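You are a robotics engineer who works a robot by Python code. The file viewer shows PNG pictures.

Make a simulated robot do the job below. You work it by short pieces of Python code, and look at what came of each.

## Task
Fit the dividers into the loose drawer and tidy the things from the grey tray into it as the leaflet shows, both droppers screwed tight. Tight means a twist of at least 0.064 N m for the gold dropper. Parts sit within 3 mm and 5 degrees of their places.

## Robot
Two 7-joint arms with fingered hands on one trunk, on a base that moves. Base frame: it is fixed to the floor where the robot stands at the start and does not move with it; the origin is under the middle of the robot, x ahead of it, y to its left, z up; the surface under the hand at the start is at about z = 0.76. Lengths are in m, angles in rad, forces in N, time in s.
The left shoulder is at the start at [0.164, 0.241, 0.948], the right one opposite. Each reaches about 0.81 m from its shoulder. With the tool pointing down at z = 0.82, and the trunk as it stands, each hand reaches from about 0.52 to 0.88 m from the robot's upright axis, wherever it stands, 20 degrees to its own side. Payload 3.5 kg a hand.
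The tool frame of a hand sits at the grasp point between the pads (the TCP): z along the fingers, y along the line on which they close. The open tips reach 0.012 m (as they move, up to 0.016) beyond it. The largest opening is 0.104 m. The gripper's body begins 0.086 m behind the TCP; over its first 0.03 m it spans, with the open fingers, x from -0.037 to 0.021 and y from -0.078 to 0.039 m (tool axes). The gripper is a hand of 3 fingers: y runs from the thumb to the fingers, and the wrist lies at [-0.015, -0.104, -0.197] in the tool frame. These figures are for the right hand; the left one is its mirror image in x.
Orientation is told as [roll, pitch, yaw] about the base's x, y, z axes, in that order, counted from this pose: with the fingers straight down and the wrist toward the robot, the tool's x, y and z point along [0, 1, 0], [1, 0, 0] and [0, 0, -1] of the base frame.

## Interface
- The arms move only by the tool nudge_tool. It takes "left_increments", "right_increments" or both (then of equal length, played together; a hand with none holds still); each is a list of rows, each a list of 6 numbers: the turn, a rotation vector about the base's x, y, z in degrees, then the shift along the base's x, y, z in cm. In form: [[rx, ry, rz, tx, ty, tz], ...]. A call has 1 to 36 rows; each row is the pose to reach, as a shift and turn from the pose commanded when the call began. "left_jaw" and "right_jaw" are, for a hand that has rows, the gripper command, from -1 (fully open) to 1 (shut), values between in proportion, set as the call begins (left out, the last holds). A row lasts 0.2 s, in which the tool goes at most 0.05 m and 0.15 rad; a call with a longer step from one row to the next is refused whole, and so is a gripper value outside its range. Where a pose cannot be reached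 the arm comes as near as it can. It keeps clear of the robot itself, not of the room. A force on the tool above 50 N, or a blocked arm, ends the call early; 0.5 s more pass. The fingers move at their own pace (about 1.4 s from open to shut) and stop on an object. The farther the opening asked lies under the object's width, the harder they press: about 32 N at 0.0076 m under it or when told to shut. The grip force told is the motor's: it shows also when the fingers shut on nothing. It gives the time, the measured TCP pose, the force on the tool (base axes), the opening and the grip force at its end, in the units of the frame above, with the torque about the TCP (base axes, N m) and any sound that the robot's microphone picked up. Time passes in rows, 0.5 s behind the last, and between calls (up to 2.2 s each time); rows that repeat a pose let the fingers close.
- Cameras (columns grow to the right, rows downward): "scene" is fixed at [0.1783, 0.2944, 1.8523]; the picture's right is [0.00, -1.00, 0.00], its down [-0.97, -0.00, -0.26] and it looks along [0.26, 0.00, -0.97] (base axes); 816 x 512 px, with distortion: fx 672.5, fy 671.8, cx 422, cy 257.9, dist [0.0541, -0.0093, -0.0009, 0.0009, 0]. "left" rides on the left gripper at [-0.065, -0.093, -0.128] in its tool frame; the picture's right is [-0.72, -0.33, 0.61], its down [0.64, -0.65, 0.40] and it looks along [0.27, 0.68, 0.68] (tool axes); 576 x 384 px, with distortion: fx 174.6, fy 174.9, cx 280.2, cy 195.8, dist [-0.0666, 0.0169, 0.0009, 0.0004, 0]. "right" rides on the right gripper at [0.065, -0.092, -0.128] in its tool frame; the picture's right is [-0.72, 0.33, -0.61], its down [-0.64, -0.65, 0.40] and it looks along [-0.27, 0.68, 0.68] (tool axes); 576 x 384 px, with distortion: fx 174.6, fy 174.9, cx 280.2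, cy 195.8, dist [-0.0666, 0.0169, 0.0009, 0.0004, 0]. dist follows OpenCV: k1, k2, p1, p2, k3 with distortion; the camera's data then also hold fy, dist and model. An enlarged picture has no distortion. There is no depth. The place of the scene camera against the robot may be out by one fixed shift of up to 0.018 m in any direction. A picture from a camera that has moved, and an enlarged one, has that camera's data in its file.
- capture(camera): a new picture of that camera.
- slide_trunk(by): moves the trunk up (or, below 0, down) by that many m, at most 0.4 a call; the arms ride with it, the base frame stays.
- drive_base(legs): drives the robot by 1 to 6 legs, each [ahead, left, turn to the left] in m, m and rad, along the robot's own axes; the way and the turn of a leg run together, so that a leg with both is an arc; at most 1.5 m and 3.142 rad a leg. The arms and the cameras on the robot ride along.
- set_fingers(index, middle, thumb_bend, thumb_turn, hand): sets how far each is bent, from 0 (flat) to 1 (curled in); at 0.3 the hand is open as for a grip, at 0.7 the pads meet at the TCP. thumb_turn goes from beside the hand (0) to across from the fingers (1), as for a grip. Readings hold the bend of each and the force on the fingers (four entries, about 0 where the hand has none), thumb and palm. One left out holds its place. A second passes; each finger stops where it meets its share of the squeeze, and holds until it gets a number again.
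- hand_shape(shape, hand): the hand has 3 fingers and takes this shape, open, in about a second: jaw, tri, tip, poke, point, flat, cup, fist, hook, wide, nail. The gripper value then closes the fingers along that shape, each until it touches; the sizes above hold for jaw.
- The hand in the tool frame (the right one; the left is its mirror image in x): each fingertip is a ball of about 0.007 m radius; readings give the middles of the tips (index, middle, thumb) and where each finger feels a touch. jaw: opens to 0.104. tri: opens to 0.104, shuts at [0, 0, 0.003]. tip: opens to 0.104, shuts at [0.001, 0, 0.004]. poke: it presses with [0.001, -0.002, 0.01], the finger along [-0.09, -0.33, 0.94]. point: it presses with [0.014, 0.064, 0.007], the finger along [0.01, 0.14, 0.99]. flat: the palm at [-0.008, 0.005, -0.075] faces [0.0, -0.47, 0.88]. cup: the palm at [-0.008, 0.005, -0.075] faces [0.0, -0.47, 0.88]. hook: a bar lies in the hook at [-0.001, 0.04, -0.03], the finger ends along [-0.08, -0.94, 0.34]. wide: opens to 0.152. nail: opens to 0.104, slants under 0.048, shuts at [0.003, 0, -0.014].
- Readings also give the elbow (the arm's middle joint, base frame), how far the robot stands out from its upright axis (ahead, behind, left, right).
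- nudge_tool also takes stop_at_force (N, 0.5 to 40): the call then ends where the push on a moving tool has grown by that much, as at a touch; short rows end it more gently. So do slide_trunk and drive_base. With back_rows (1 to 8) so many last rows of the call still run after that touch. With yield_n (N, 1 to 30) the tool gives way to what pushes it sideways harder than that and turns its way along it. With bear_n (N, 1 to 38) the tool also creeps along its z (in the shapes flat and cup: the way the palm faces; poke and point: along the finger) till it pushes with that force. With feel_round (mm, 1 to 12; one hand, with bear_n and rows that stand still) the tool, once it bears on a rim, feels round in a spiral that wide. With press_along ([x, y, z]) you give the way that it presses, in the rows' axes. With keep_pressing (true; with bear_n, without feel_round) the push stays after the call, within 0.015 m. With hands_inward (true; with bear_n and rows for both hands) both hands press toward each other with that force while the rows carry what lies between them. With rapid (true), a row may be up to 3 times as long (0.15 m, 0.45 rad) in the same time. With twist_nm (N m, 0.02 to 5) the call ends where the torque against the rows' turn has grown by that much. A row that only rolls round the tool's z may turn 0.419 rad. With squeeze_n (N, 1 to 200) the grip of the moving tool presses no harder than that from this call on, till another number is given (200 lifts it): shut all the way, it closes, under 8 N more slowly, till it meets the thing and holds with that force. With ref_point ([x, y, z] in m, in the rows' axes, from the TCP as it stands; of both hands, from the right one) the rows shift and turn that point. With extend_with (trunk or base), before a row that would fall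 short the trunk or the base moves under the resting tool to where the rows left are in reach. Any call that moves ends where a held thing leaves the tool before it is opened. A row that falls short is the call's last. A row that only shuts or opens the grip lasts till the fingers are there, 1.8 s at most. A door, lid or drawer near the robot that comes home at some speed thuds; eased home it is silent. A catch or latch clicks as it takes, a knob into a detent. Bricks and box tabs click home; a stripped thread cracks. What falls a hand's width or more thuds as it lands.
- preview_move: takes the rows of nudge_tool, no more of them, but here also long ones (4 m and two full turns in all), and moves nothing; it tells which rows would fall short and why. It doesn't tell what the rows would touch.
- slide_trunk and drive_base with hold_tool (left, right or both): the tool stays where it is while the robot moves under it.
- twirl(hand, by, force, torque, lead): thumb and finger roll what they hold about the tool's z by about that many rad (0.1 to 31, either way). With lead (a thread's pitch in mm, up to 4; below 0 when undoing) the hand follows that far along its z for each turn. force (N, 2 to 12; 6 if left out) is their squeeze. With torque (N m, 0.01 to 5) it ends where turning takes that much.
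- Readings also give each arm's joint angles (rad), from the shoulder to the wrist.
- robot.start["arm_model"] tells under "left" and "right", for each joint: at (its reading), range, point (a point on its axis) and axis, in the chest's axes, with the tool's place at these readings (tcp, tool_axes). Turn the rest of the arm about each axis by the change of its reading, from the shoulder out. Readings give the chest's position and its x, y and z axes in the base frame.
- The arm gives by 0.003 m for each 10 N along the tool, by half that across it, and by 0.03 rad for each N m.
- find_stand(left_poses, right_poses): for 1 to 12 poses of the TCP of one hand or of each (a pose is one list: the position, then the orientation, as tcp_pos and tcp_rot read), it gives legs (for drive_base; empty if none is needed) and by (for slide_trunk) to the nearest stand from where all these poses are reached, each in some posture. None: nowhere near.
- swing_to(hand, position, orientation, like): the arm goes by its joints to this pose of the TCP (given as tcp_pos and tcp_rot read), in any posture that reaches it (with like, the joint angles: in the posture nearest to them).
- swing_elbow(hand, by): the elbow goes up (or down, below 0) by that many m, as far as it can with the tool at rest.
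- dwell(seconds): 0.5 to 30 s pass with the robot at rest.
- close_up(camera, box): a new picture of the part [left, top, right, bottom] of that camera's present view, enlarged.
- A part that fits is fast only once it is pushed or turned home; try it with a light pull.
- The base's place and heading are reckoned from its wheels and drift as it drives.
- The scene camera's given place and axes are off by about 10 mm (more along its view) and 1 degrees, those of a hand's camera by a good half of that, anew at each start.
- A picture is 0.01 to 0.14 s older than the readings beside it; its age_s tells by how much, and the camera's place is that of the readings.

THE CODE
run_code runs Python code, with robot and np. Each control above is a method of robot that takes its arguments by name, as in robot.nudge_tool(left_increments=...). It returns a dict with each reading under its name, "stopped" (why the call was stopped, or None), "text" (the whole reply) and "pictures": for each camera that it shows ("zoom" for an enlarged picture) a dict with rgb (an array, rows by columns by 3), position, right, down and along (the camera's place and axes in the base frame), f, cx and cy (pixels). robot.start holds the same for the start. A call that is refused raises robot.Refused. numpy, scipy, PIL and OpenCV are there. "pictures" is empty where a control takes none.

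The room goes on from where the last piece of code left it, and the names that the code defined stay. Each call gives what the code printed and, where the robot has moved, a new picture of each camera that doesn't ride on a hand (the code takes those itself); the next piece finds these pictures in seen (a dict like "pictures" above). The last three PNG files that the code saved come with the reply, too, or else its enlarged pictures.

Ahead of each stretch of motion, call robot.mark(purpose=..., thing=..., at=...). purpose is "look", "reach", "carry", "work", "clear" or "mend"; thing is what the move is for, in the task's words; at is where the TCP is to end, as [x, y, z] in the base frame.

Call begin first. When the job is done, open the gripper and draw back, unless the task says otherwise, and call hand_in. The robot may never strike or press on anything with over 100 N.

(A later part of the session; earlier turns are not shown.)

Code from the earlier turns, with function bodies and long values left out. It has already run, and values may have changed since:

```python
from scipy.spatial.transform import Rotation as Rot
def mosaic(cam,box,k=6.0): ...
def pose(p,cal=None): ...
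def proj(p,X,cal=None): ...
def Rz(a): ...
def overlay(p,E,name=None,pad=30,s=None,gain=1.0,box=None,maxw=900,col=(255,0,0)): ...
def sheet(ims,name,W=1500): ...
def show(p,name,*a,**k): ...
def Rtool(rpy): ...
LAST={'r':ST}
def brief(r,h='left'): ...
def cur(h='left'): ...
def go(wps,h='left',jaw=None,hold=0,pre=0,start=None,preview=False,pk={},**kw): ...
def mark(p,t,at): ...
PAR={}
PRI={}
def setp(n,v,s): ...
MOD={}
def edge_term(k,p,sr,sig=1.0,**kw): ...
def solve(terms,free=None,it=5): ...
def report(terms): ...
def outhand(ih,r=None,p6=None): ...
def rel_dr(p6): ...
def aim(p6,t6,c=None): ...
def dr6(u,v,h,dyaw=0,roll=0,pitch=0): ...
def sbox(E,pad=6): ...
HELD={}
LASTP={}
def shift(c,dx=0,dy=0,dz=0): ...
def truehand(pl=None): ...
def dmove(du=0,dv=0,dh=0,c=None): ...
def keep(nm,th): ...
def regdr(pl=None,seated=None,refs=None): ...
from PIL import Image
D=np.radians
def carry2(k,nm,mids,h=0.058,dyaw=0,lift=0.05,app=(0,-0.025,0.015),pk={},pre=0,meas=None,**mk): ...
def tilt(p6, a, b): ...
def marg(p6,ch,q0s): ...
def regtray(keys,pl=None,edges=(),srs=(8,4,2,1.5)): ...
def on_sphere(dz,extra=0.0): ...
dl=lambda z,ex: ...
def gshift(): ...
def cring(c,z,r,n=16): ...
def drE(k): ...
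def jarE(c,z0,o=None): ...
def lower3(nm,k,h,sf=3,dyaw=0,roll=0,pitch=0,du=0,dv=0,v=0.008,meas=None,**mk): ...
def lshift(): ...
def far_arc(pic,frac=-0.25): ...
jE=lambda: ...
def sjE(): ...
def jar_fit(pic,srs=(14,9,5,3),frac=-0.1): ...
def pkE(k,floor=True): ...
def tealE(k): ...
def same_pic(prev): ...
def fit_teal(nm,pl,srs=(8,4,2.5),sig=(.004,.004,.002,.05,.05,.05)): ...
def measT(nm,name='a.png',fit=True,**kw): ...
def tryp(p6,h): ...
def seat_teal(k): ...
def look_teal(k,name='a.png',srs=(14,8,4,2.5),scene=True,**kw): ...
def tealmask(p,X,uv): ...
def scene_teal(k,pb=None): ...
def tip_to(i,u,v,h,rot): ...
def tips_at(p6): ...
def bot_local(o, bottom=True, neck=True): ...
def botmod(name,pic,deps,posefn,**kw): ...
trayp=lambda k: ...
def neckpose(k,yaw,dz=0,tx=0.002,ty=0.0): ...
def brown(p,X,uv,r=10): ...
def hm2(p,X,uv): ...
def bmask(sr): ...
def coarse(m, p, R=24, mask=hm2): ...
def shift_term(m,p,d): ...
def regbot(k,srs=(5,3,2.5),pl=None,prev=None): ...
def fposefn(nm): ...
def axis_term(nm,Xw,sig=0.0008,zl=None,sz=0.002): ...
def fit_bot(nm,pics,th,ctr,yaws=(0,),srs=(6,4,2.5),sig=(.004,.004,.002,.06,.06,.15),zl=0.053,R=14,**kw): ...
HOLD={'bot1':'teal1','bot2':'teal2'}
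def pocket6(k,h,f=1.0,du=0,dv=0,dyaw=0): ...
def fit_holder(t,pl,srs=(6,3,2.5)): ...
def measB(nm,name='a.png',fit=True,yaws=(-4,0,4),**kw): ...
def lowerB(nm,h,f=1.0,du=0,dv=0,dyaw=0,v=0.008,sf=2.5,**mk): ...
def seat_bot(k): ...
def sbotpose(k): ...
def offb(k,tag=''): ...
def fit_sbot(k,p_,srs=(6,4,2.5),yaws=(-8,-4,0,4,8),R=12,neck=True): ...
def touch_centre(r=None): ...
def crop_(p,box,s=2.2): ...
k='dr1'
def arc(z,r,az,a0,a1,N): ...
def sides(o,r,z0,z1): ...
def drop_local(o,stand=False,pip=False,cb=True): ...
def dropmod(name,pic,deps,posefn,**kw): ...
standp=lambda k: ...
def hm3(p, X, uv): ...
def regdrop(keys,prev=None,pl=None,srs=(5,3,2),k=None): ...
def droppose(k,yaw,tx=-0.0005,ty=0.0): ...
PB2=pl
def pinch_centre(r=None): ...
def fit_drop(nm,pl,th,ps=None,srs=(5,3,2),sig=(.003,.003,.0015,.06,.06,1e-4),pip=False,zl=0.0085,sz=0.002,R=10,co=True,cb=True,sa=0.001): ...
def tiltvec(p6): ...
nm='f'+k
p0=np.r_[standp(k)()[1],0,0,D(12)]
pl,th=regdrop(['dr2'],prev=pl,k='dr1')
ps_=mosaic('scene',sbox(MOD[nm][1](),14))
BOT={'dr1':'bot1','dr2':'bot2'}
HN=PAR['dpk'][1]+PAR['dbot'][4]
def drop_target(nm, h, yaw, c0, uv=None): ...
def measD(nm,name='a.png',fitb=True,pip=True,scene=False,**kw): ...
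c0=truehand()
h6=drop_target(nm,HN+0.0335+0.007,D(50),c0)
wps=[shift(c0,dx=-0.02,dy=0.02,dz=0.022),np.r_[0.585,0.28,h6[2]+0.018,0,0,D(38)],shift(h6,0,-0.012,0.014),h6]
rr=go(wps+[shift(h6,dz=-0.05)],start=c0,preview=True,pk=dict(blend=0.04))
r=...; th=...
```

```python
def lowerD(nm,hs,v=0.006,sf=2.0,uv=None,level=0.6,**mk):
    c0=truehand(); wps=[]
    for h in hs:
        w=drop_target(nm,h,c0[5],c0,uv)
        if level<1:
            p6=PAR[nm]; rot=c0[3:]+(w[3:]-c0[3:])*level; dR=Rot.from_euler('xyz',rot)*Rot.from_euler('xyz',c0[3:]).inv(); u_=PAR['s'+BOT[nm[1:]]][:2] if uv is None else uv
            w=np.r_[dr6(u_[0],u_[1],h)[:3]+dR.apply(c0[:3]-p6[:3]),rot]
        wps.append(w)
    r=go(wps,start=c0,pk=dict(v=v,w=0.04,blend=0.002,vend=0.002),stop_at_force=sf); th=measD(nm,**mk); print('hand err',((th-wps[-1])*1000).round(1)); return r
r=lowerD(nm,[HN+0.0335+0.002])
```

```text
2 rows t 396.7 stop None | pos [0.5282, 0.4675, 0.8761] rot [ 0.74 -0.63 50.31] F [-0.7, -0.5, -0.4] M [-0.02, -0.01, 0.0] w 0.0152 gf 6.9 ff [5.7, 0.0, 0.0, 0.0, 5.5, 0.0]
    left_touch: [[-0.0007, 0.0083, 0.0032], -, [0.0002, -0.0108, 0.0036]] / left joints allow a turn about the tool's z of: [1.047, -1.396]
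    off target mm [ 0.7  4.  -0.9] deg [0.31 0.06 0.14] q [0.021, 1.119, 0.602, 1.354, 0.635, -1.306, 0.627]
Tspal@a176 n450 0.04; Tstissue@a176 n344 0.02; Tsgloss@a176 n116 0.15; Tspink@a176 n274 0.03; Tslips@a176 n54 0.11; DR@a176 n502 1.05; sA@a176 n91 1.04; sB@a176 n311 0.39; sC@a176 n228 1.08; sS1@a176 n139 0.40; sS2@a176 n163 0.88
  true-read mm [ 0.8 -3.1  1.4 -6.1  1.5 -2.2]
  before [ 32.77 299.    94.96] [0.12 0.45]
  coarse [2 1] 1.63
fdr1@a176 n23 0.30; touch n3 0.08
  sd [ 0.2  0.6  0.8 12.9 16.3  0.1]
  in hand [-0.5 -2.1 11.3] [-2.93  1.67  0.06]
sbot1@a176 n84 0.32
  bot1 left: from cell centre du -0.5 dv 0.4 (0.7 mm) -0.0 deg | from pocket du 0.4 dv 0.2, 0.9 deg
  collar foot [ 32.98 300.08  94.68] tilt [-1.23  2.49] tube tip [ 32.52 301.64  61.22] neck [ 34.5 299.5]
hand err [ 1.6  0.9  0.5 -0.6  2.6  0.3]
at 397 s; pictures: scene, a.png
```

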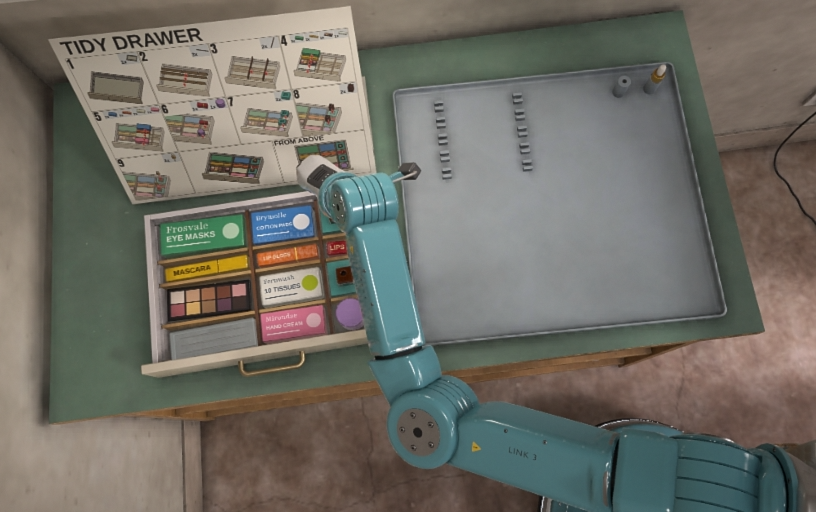

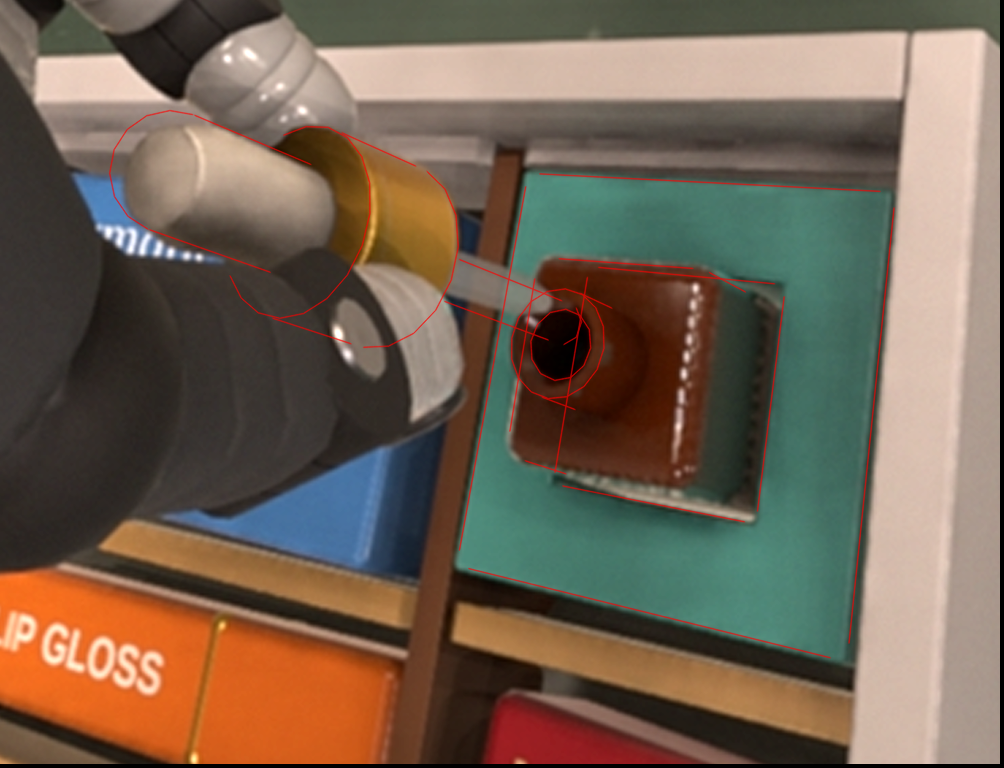

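```python
pl=LASTP['l']; th=truehand(pl); print(LAST['r']['left_fingertips'])
def refit_drop(nm,pl,th,tilts=range(-12,13,3),pip=True,zl=0.0085):
    p0=PAR[nm].copy(); Xw=th[:3]+Rtool(th[3:])@pinch_centre(); T=Rtool(th[3:]); out=[]
    for a in (-4,0,4):
      for b in tilts:
        R=Rot.from_rotvec(T@[D(a),D(b),0]).as_matrix()@Rz(p0[5]); PAR[nm][:]=np.r_[Xw-R[:,2]*zl,Rot.from_matrix(R).as_euler('xyz')]; dropmod(nm,pl,[nm],fposefn(nm),pip=pip); d,sc=coarse(nm,pl,R=7,mask=hm3); out.append((sc,a,b,PAR[nm].copy(),d))
    sc,a,b,p6,d=max(out,key=lambda o:o[0]); print('  best',a,b,d,round(sc,2)); PAR[nm][:]=p6
    return fit_drop(nm,pl,th,pip=pip,R=7,srs=(3,2,1.5),zl=zl,sig=(.003,.003,.0015,.08,.08,1e-4))
refit_drop(nm,pl,th); keep(nm,th); R,t0=fposefn(nm)()
print('foot',rel_dr(PAR[nm])[:3],tiltvec(PAR[nm]),'tip',rel_dr(np.r_[t0-R[:,2]*PAR['dpip'][1],0,0,0])[:3])
E=MOD[nm][1]()+MOD['sbot1'][1](); uv=proj(pl,np.array([e[i] for e in E for i in (0,1)])); bx=[int(v) for v in [uv[:,0].min()-20,uv[:,1].min()-20,uv[:,0].max()+10,uv[:,1].max()+10]]
Image.fromarray(np.vstack([show(pl,'/tmp/_t.png',bx,4.5,gain=1.7),overlay(pl,E,box=bx,s=4.5,gain=1.7)])).save('a.png')
```

```text
[[0.0, 0.0129, 0.0021], [0.008, -0.0025, -0.059], [-0.0001, -0.0164, 0.0033]]
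  best -4 0 [ 1 -1] 1.51
  coarse [ 1 -1] 1.51
fdr1@a176 n34 0.22; touch n3 0.08
  sd [ 0.1  0.5  0.7  9.4 11.1  0.1]
  in hand [-0.4 -1.3 11.3] [-1.1  -3.65  0.07]
foot [ 32.43 299.43  94.73] [-3.23 -2.77] tip [ 30.29 298.17  61.32]
at 397 s; pictures: a.png
```

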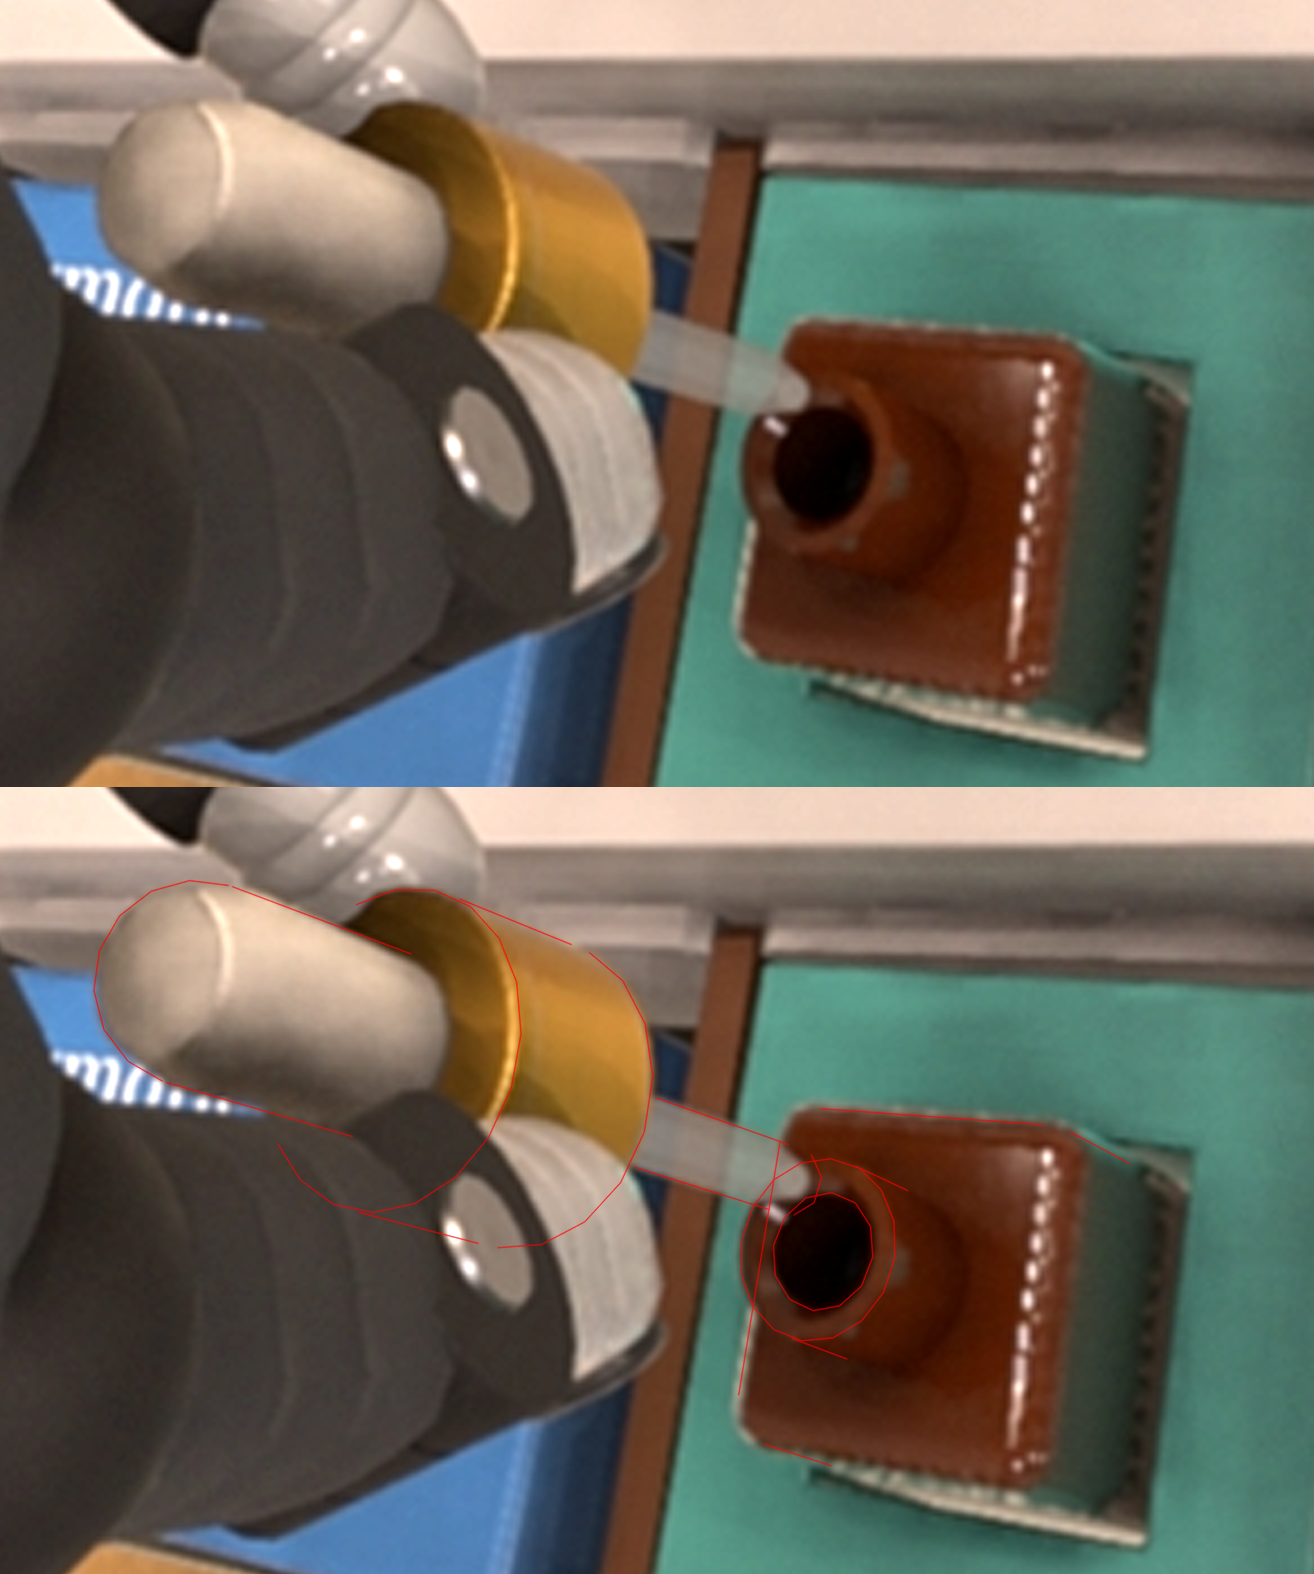

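```python
def measD(nm,name='a.png',fitb=True,pip=True,scene=False,zl=0.0085,tilts=(-4,0,4)):
    k=nm[1:]; b=BOT[k]; t=HOLD[b]; pl,th=regdr(); PAR[nm][:]=outhand(HELD[nm],p6=th); print('  before',rel_dr(PAR[nm])[:3],tiltvec(PAR[nm]),'tips',LAST['r']['left_fingertips'][::2])
    refit_drop(nm,pl,th,tilts=tilts,pip=pip,zl=zl); keep(nm,th); R,t0=fposefn(nm)(); tipw=t0-R[:,2]*PAR['dpip'][1]
    if fitb:
        sv=PAR['s'+b].copy(); PRI['s'+b]=(sv.copy(),np.array([.002,.002,.02])); pl.pop('_t2',None); botmod('s'+b,pl,['s'+b,'DRp'],sbotpose(b),bottom=False)
        for sr in (4,2.5): T_=[edge_term('s'+b,pl,sr,thr=1.2,step=0.002,mask=hm3)]; solve(T_,free=['s'+b]) if any(T_) else None
        report(T_); offb(b,'left')
    else: botmod('s'+b,pl,['s'+b,'DRp'],sbotpose(b),bottom=False)
    print('  collar foot',rel_dr(PAR[nm])[:3],'tilt',tiltvec(PAR[nm]),'tube tip',rel_dr(np.r_[tipw,0,0,0])[:3],'neck',(PAR['s'+b][:2]*1000).round(1),'hand tilt',tiltvec(th))
    dropmod(nm,pl,[nm],fposefn(nm),pip=pip); E=MOD[nm][1]()+MOD['s'+b][1]()+MOD['t'+t][1](); ims=[overlay(pl,E,pad=30,maxw=1100,gain=1.5)]
    if scene: ps_=mosaic('scene',sbox(E,8)); ims.append(overlay(ps_,MOD[dropmod('tmp',ps_,[nm],fposefn(nm))][1]()+MOD['t'+t][1](),maxw=600,gain=1.3))
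    sheet(ims,name,W=1750); return th
r=lowerD(nm,[HN+0.0335+0.003,HN+0.0335-0.005],level=0.9,fitb=False,v=0.005)
```

```text
4 rows t 397.8 stop None | pos [0.5275, 0.4667, 0.869] rot [ 1.03  3.04 50.36] F [0.2, 0.3, -1.2] M [-0.01, -0.01, 0.01] w 0.0164 gf 7.1 ff [6.2, 0.1, 0.1, 0.0, 6.1, 0.0]
    left_touch: [[0.0008, 0.0088, 0.0033], -, [0.0006, -0.0096, 0.0018]] / left joints allow a turn about the tool's z of: [1.047, -1.222]
    off target mm [-0.1  2.3 -1.1] deg [ 0.   -0.19  0.14] q [0.08, 1.15, 0.532, 1.276, 0.693, -1.321, 0.599]
Tspal@a177 n450 0.03; Tstissue@a177 n344 0.02; Tsgloss@a177 n78 0.17; Tspink@a177 n292 0.03; Tslips@a177 n54 0.07; DR@a177 n501 0.98; sA@a177 n70 0.38; sB@a177 n309 0.38; sC@a177 n244 0.93; sS1@a177 n136 0.44; sS2@a177 n157 0.84
  true-read mm [ 0.4 -2.7  1.3 -2.2 -0.9 -2.9]
  before [ 34.24 300.    87.66] [-0.58 -0.39] tips [[0.0003, 0.0133, 0.0042], [0.0003, -0.0155, 0.0022]]
  best 4 0 [-2 -3] 1.58
  coarse [-2 -3] 1.58
fdr1@a177 n30 0.21; touch n3 0.21
  sd [0.1 0.6 0.7 6.7 8.6 0.1]
  in hand [-0.  -1.1 11.1] [-2.38  1.29  0.05]
  collar foot [ 34.27 299.61  87.87] tilt [1.6  4.22] tube tip [ 35.62 301.88  54.47] neck [ 34.5 299.5] hand tilt [2.6  1.71]
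hand err [ 0.3 -0.4  0.2 -2.2 -4.3 -0.4]
at 398 s; pictures: scene, a.png
```

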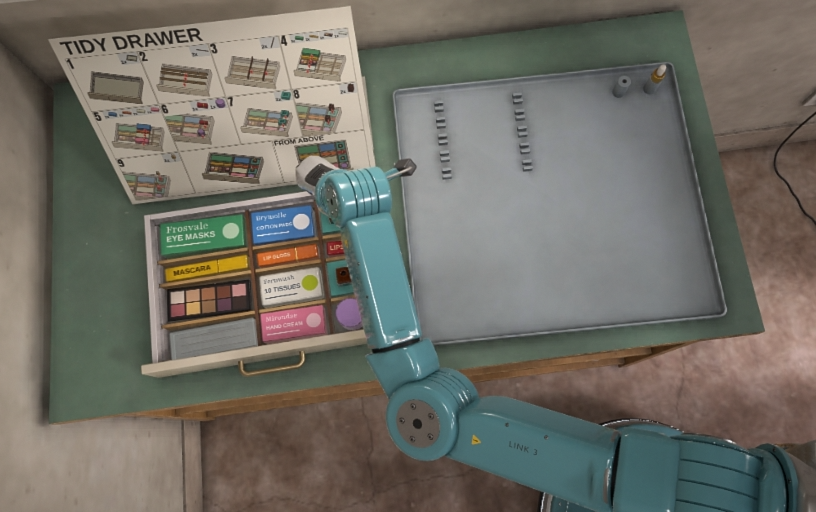

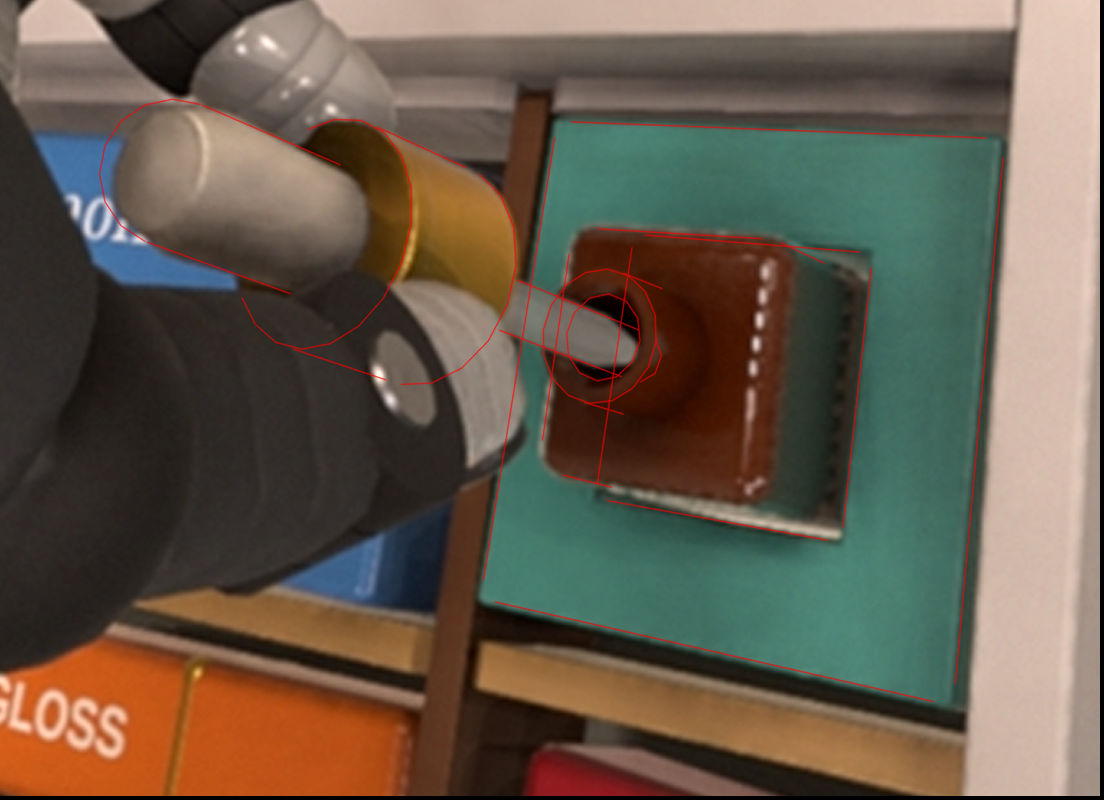

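```python
def axis_pose(b,hfoot,yaw,zl=0.0085,rot=(0,0),du=0,dv=0,pc=None):
    e=np.r_[rot,yaw]; pc=pinch_centre() if pc is None else pc; return np.r_[dr6(PAR['s'+b][0]+du,PAR['s'+b][1]+dv,hfoot+zl)[:3]-Rtool(e)@pc,e]
c0=truehand(); print(pinch_centre(), HELD[nm][0])
zl=HELD[nm][0][2]-pinch_centre()[2]; print(zl)
wps=[axis_pose('bot1',0.078,c0[5],zl),axis_pose('bot1',HN+0.002,c0[5],zl)]
r=go(wps,start=c0,pk=dict(v=0.007,w=0.04,blend=0.003,vend=0.002),stop_at_force=2.0); th=measD(nm,fitb=False,pip=False); print('hand err',((th-wps[-1])*1000).round(1))
```

```text
[ 0.0003 -0.0011  0.0032] [-0.     -0.0011  0.0111]
0.007901906607496432
5 rows t 399.4 stop None | pos [0.5266, 0.4677, 0.8421] rot [ 0.4   0.29 50.19] F [-0.4, 0.6, 0.0] M [-0.04, 0.03, 0.0] w 0.0164 gf 7.1 ff [6.3, 0.1, 0.2, 0.0, 6.1, 0.0]
    left_touch: [[0.0002, 0.0092, 0.0025], -, [-0.0004, -0.0099, 0.0021]] / left joints allow a turn about the tool's z of: [1.047, -1.396]
    off target mm [-0.8  4.2 -1.4] deg [ 0.4   0.29 -0.01] q [0.031, 1.079, 0.559, 1.311, 0.625, -1.241, 0.623]
Tspal@a178 n424 0.03; Tstissue@a178 n344 0.03; Tsgloss@a178 n102 0.16; Tspink@a178 n230 0.04; Tslips@a178 n56 0.09; DR@a178 n389 1.28; sA@a178 n77 0.60; sB@a178 n307 0.37; sC@a178 n226 0.94; sS1@a178 n136 0.38; sS2@a178 n125 0.80
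  true-read mm [ 0.8 -3.9  2.1 -3.  -0.7 -0.6]
  before [ 34.32 299.48  61.64] [-0.66  2.55] tips [[0.0003, 0.0133, 0.0042], [0.0002, -0.0143, 0.0011]]
  best 0 -4 [1 3] 1.83
  coarse [1 3] 1.83
fdr1@a178 n17 0.19; touch n3 0.31
  sd [ 0.2  0.6  0.8 14.  16.4  0.1]
  in hand [-0.  -1.  11.5] [-3.86 -0.09  0.07]
  collar foot [ 34.25 299.42  61.2 ] tilt [-2.69  2.44] tube tip [ 32.95 301.1   27.77] neck [ 34.5 299.5] hand tilt [0.34 0.04]
hand err [-0.1  0.3  0.7  4.   4.3 -0.7]
at 399 s; pictures: scene, a.png
```

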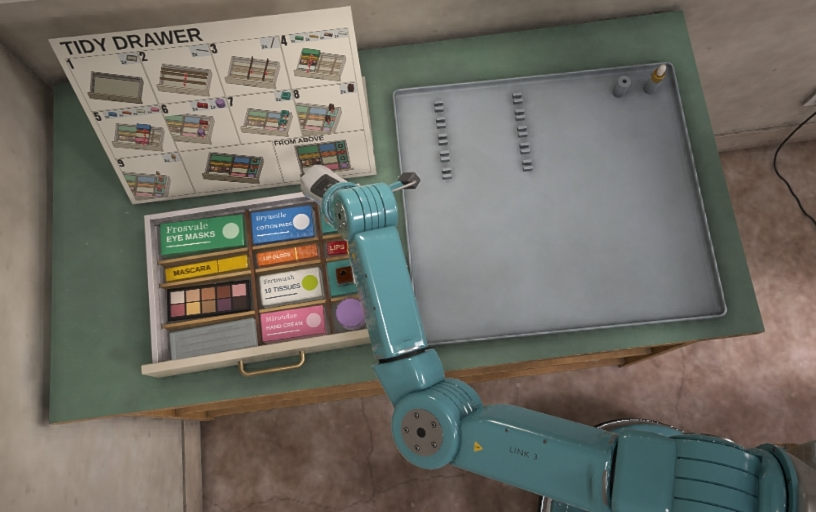

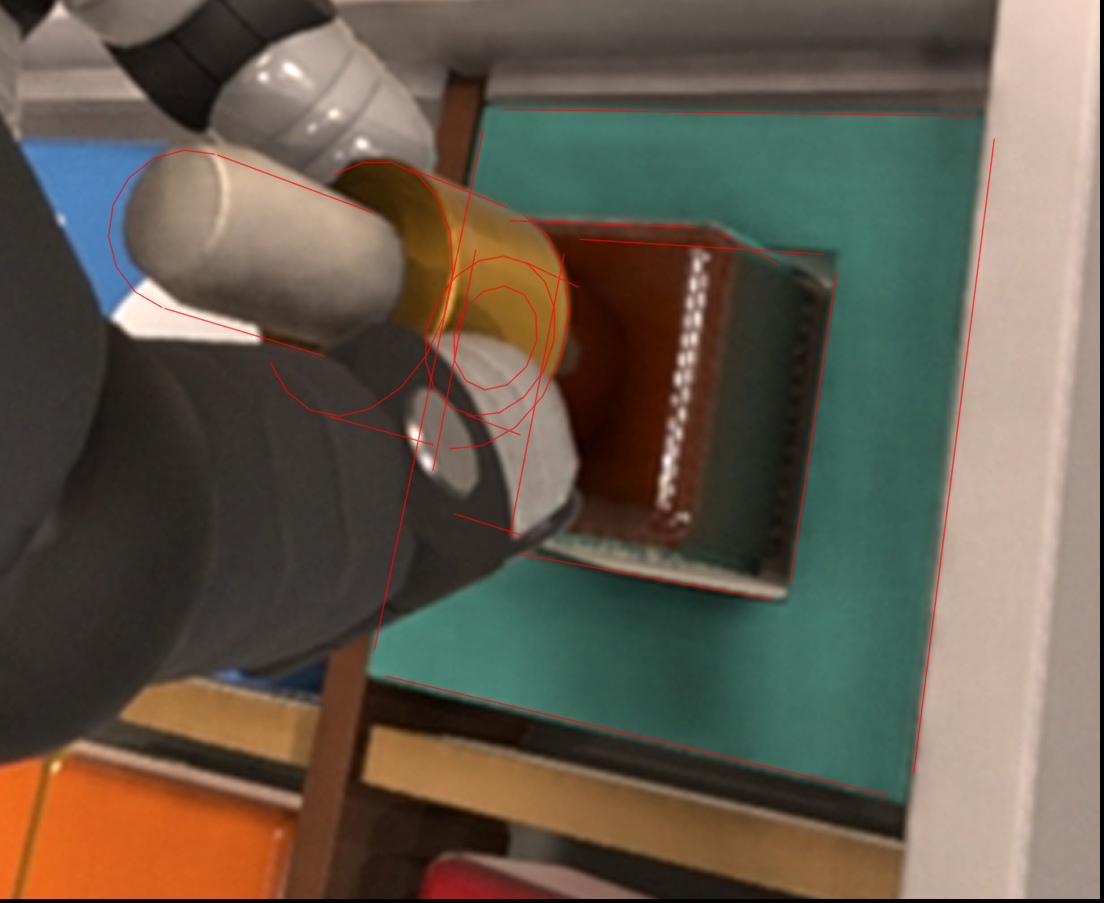

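```python
def refit_drop(nm,pl,th,tilts=(-6,-3,0,3,6),pip=True,zl=0.0085):
    p0=PAR[nm].copy(); Xw=th[:3]+Rtool(th[3:])@pinch_centre(); T=Rtool(th[3:]); out=[]
    for a in (-6,-3,0,3,6):
      for b in (-6,-3,0,3,6):
        R=Rot.from_rotvec(T@[D(a),D(b),0]).as_matrix()@Rz(p0[5]); PAR[nm][:]=np.r_[Xw-R[:,2]*zl,Rot.from_matrix(R).as_euler('xyz')]; dropmod(nm,pl,[nm],fposefn(nm),pip=pip); d,sc=coarse(nm,pl,R=7,mask=hm4); out.append((sc,a,b,PAR[nm].copy(),d))
    sc,a,b,p6,d=max(out,key=lambda o:o[0]); print('  best',a,b,d,round(sc,2)); PAR[nm][:]=p6
    return fit_drop(nm,pl,th,pip=pip,R=7,srs=(4,2.5,1.5),zl=zl,sig=(.003,.003,.0015,.08,.08,1e-4))
def hm4(p,X,uv):
    if p['cam']!='left': return True
    if '_t2' not in p:
        th=truehand(p); T=np.array(p.get('tips',LAST['r']['left_fingertips']))@Rtool(th[3:]).T+th[:3]; R,o=pose(p); p['_t2']=(proj(p,T),p['f']/((T-o)@R[2]))
    U,s=p['_t2']; d=(uv-U[2])/s[2]
    return not (np.hypot(*d)<0.0105 or (d[0]<0 and d[1]>-0.0125))
hm3=hm4
c0=truehand(); r=go([shift(c0,dz=-0.011)],start=c0,pk=dict(v=0.0015,vend=0.001),stop_at_force=1.5); print(r['text'][:200]); th=measD(nm,fitb=False,pip=False)
```

```text
8 rows t 401.3 stop stopped in row 7 (left hand): the force on the tool changed by as much as was asked; the commanded pose now lies on the row's line, as far along as the tool got | pos [0.5265, 0.4692, 0.8344] rot [ 0.4   0.29 50.19] F [0.0, 0.4, 0.4] M [0.0, 0.02, -0.01] w 0.0165 gf 6.9 ff [6.4, 0.0, 0.0, 0.0, 6.2, 0.0]
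    left_touch: [[-0.0004, 0.0096, 0.0026], -, [-0.0004, -0.0098, 0.0022]] / left joints allow a turn about the tool's z of: [1.047, -1.396] / stopped in row 7 (left hand): the force on the tool changed by as much as was asked; the commanded pose now lies on the row's line, as far along as the tool got
    off target mm [-0.9  5.4  1.2] deg [0.17 0.04 0.03] q [0.042, 1.072, 0.539, 1.292, 0.62, -1.22, 0.621]
t: 401.3
left_tcp_pos: [0.5265, 0.4692, 0.8344]
left_tcp_rot: [0.007, 0.005, 0.876]
left_wrist_force: [0.0, 0.4, 0.4]
left_moment: [0.0, 0.02, -0.01]
left_grip_width: 0.0165
left_grasp_force: 6.9
left
Tspal@a179 n422 0.03; Tstissue@a179 n346 0.03; Tsgloss@a179 n118 0.16; Tspink@a179 n200 0.04; Tslips@a179 n54 0.10; DR@a179 n329 1.33; sA@a179 n84 0.57; sB@a179 n305 0.38; sC@a179 n226 1.02; sS1@a179 n139 0.42; sS2@a179 n121 0.90
  true-read mm [ 1.6 -4.3  1.4 -2.7 -0.2 -0.4]
  before [ 33.35 298.5   52.86] [-2.66  2.45] tips [[-0.0001, 0.0136, 0.0039], [0.0002, -0.0143, 0.0011]]
  best 3 -3 [0 2] 1.69
  coarse [0 2] 1.69
fdr1@a179 n37 0.24; touch n3 0.33
  sd [ 0.2  0.6  0.7 10.9 15.8  0.1]
  in hand [-0.1 -1.3 10.8] [-2.96  3.28  0.01]
  collar foot [ 33.58 298.71  53.56] tilt [0.18 4.47] tube tip [ 34.14 301.27  20.16] neck [ 34.5 299.5] hand tilt [0.36 0.05]
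at 401 s; pictures: scene, a.png
```

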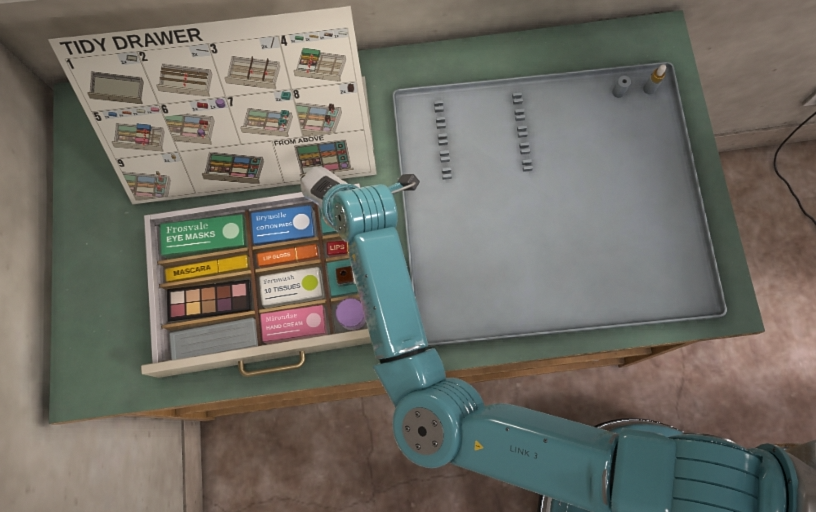

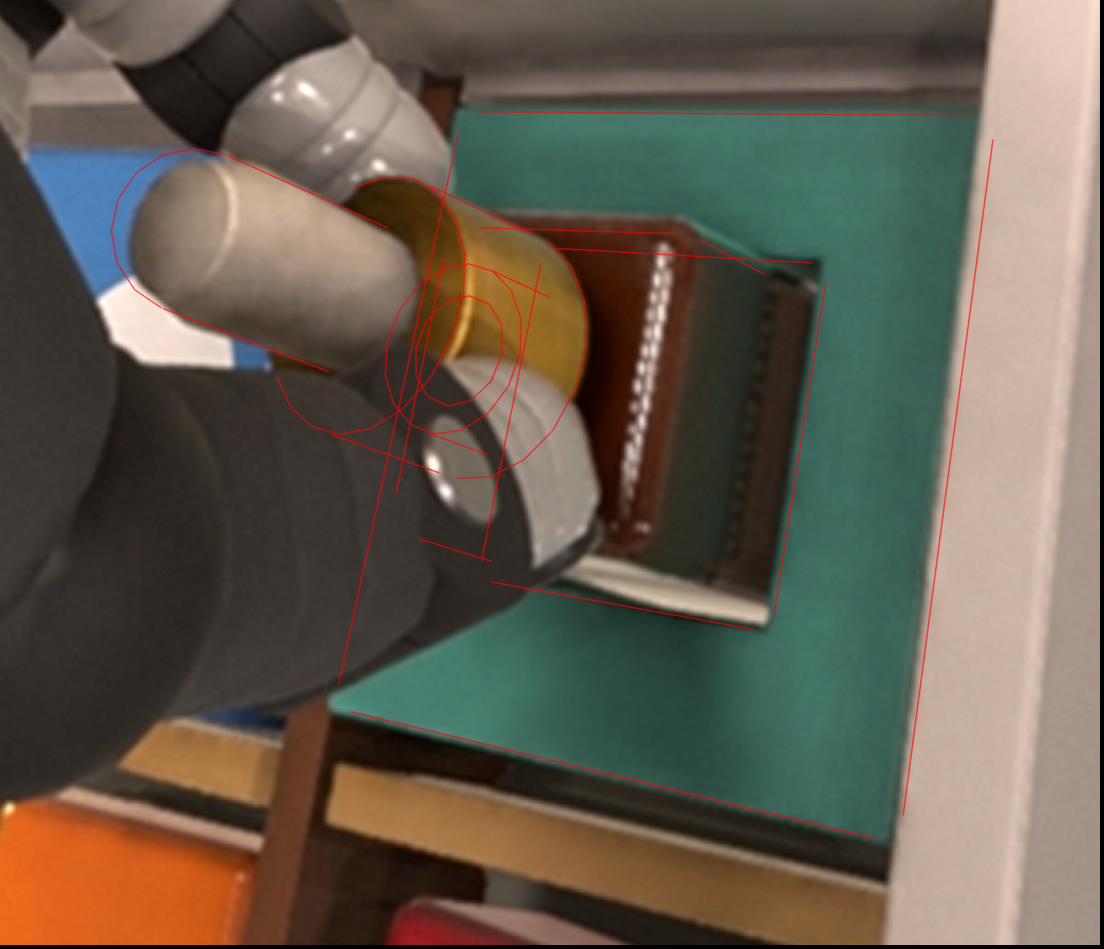

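```python
pl=LASTP['l']; th=truehand(pl); Xw=th[:3]+Rtool(th[3:])@pinch_centre(); T=Rtool(th[3:]); p0=PAR[nm].copy(); res=[]
for a,b in [(0,0),(-3,3),(3,3),(-3,-3),(3,-3),(0,6),(0,-6),(6,-6),(3,-8)]:
    R=Rot.from_rotvec(T@[D(a),D(b),0]).as_matrix()@Rz(p0[5]); PAR[nm][:]=np.r_[Xw-R[:,2]*0.008,Rot.from_matrix(R).as_euler('xyz')]; PRI[nm]=(PAR[nm].copy(),np.array([.003,.003,.002,.1,.1,1e-4]))
    for sr in (6,4,2.5,1.5):
        dropmod(nm,pl,[nm],fposefn(nm)); T_=[edge_term(nm,pl,sr,thr=1.0,step=0.0015,mask=hm4),axis_term(nm,Xw,sig=0.001,zl=0.008,sz=0.002)]; solve(T_,free=[nm])
    f=T_[0]['f'](); res.append(((np.abs(f)<0.7).sum(),PAR[nm].copy())); print(a,b,len(f),res[-1][0],rel_dr(PAR[nm])[:3],tiltvec(PAR[nm]))
PAR[nm][:]=max(res,key=lambda o:o[0])[1]; dropmod(nm,pl,[nm],fposefn(nm))
E=MOD[nm][1](); uv=proj(pl,np.array([e[i] for e in E for i in (0,1)])); bx=[int(v) for v in [uv[:,0].min()-40,uv[:,1].min()-30,uv[:,0].max()+70,uv[:,1].max()+20]]
Image.fromarray(np.vstack([show(pl,'/tmp/_t.png',bx,5,gain=1.7),overlay(pl,E,box=bx,s=5,gain=1.7)])).save('a.png')
```

```text
0 0 47 36 [ 33.4  298.24  53.55] [-0.53 -0.13]
-3 3 46 37 [ 33.39 298.25  53.62] [-0.55 -0.28]
3 3 27 19 [ 33.7  298.64  53.41] [1.73 4.67]
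-3 -3 47 36 [ 33.39 298.24  53.56] [-0.55 -0.16]
3 -3 40 31 [ 33.69 298.99  53.89] [0.28 4.61]
0 6 36 23 [ 33.65 297.79  52.99] [ 3.62 -0.45]
0 -6 46 37 [ 33.4  298.25  53.55] [-0.51 -0.11]
6 -6 40 31 [ 33.71 299.05  53.9 ] [0.31 4.86]
3 -8 39 31 [ 33.67 298.97  53.84] [0.23 4.61]
at 401 s; pictures: a.png
```

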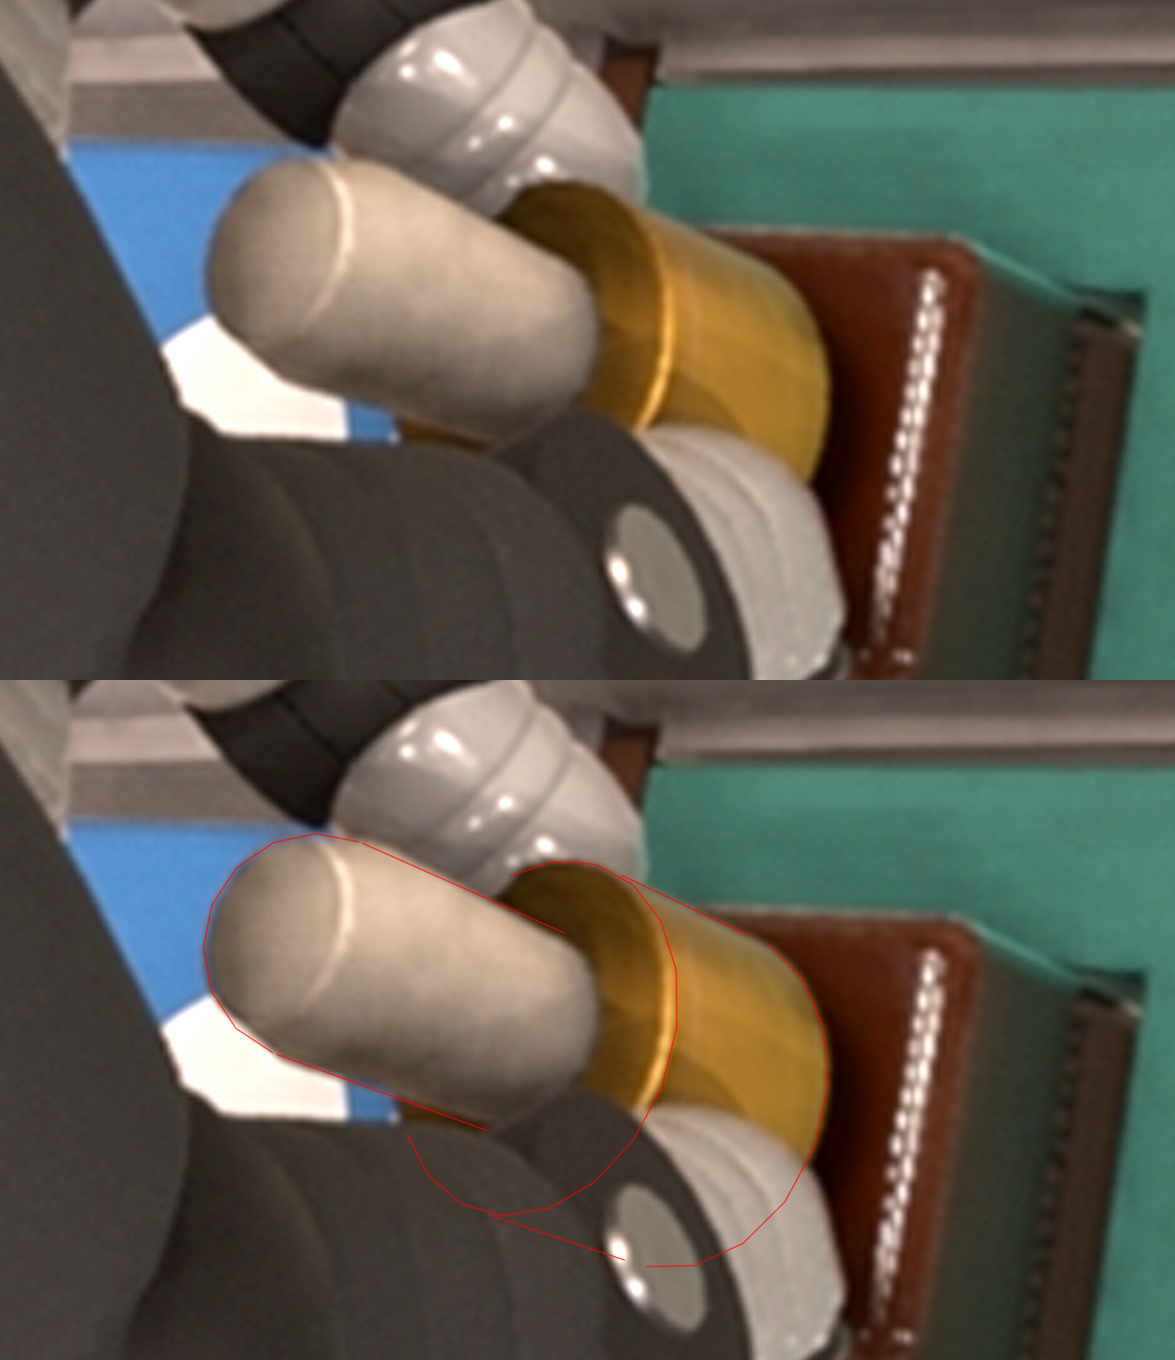

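```python
def refit_drop(nm,pl,th,tilts=None,pip=False,zl=0.008,sz=0.002,sa=0.001,Xw=None,verbose=False):
    pl.pop('_t2',None); Xw=th[:3]+Rtool(th[3:])@pinch_centre() if Xw is None else Xw; T=Rtool(th[3:]); p0=PAR[nm].copy(); res=[]
    for a,b in [(0,0),(-3,3),(3,3),(-3,-3),(3,-3),(0,6),(0,-6),(-6,0),(6,0)]:
        R=Rot.from_rotvec(T@[D(a),D(b),0]).as_matrix()@Rz(p0[5]); PAR[nm][:]=np.r_[Xw-R[:,2]*zl,Rot.from_matrix(R).as_euler('xyz')]; PRI[nm]=(PAR[nm].copy(),np.array([.003,.003,.003,.1,.1,1e-4]))
        dropmod(nm,pl,[nm],fposefn(nm),pip=pip); d,sc=coarse(nm,pl,R=6,mask=hm4); solve([shift_term(nm,pl,d)],free=[nm])
        for sr in (6,4,2.5,1.5):
            dropmod(nm,pl,[nm],fposefn(nm),pip=pip); T_=[edge_term(nm,pl,sr,thr=1.0,step=0.0015,mask=hm4),axis_term(nm,Xw,sig=sa,zl=zl,sz=sz)]; solve(T_,free=[nm])
        f=T_[0]['f']() if T_[0] else np.array([9.]); res.append(((np.abs(f)<0.7).sum(),PAR[nm].copy()))
        if verbose: print(a,b,res[-1][0],rel_dr(PAR[nm])[:3],tiltvec(PAR[nm]))
    n,p6=max(res,key=lambda o:o[0]); PAR[nm][:]=p6; print('  inliers',n,sorted([int(o[0]) for o in res])); dropmod(nm,pl,[nm],fposefn(nm),pip=pip)
c0=truehand(); r=go([dmove(0.0013,0.0009,-0.0004,c0)],start=c0,pk=dict(v=0.003,vend=0.002))
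mark('work','gold dropper',cur())
r=robot.twirl(hand='left',by=4.0,force=6,torque=0.04,lead=2.5); print(r['text'].split('right_tcp_pos')[0]); print(r['text'][-700:]); brief(r)
pl,th=regdr(); refit_drop(nm,pl,th,sa=0.002,sz=0.003); print(rel_dr(PAR[nm])[:3],tiltvec(PAR[nm]),tips_at(th))
botmod('sbot1',pl,['sbot1','DRp'],sbotpose('bot1'),bottom=False,neck=False)
overlay(pl,MOD[nm][1]()+MOD['sbot1'][1]()+MOD['tteal1'][1](),'a.png',pad=30,maxw=1200,gain=1.5);
```

```text
1 rows t 401.7 stop None | pos [0.526, 0.468, 0.8354] rot [ 0.34  0.29 50.25] F [0.5, -0.5, 0.0] M [0.03, 0.0, -0.01] w 0.0165 gf 7.4 ff [6.4, 0.0, 0.0, 0.0, 6.1, 0.1]
    left_touch: [[-0.0003, 0.008, 0.003], -, [0.0, -0.0102, 0.002]] / left joints allow a turn about the tool's z of: [1.047, -1.396]
    off target mm [-1.   4.3 -0. ] deg [0.1  0.01 0.08] q [0.033, 1.068, 0.548, 1.3, 0.616, -1.223, 0.623]
t: 418.3
left_tcp_pos: [0.5264, 0.4673, 0.8322]
left_tcp_rot: [0.007, 0.007, 0.876]
left_wrist_force: [0.5, 0.5, 0.4]
left_moment: [0.02, 0.0, 0.0]
left_grip_width: 0.0242
left_grasp_force: 0.0
left_shape: tip
left_bend: [0.61, 0.96, 0.6, 1.0]
left_finger forces: [0.0, 0.1, 0.1, 0.1, 0.0, 0.0]
left_fingertips: [[-0.0004, 0.0183, 0.0042], [0.0078, -0.0024, -0.0516], [0.0004, -0.0198, 0.002]]
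left_joint angles: [0.035, 1.065, 0.545, 1.3, 0.614, -1.22, 0.625]
left_elbow: [0.1919, 0.2951, 0.9977]

, 0.2]
right_moment: [-0.01, -0.02, -0.02]
right_grip_width: 0.1038
right_grasp_force: 0.1
right_shape: jaw
right_bend: [0.3, 0.3, 0.3, 0.97]
right_finger forces: [0.0, 0.0, 0.1, 0.1, 0.1, 0.1]
right_fingertips: [[0.0068, 0.0577, 0.0028], [-0.0107, 0.0586, 0.0037], [0.0002, -0.0592, 0.0017]]
right_joint angles: [2.325, 0.361, -1.319, 1.302, -1.707, 1.761, -2.224]
right_elbow: [0.239, -0.5726, 1.2931]
trunk travel left (down, up): [-0.23, 0.524]
robot x, y, heading: [-0.0085, -0.1825, -0.218]
stands out: [0.633, 0.24, 0.799, 0.394]
chest position: [0.0553, -0.1973, 1.1355]
chest axes: [[0.9578, -0.2157, -0.19], [0.2197, 0.9756, 0.0], [0.1854, -0.0417, 0.9818]]
fingers rolled: 4.032
strokes: 8
t 418.3 stop None | pos [0.5264, 0.4673, 0.8322] rot [ 0.4   0.4  50.19] F [0.5, 0.5, 0.4] M [0.02, 0.0, 0.0] w 0.0242 gf 0.0 ff [0.0, 0.1, 0.1, 0.1, 0.0, 0.0]
    fingers rolled: 4.032 / strokes: 8
Tspal@a180 n424 0.03; Tstissue@a180 n344 0.03; Tsgloss@a180 n58 0.21; Tspink@a180 n214 0.04; Tslips@a180 n56 0.06; DR@a180 n320 1.29; sA@a180 n63 1.49; sB@a180 n304 0.41; sC@a180 n225 0.99; sS1@a180 n136 0.44; sS2@a180 n108 0.91
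  true-read mm [ 0.6 -3.9  1.4 -2.2 -1.7 -0.3]
  inliers 46 [24, 35, 37, 42, 43, 44, 44, 45, 46]
[ 35.76 298.7   51.5 ] [-0.29 -1.1 ] [[19.7, 287.6, 57.9], [40.4, 294.7, 113.8], [49.3, 311.6, 60.3]]
at 418 s; pictures: scene, a.png
```

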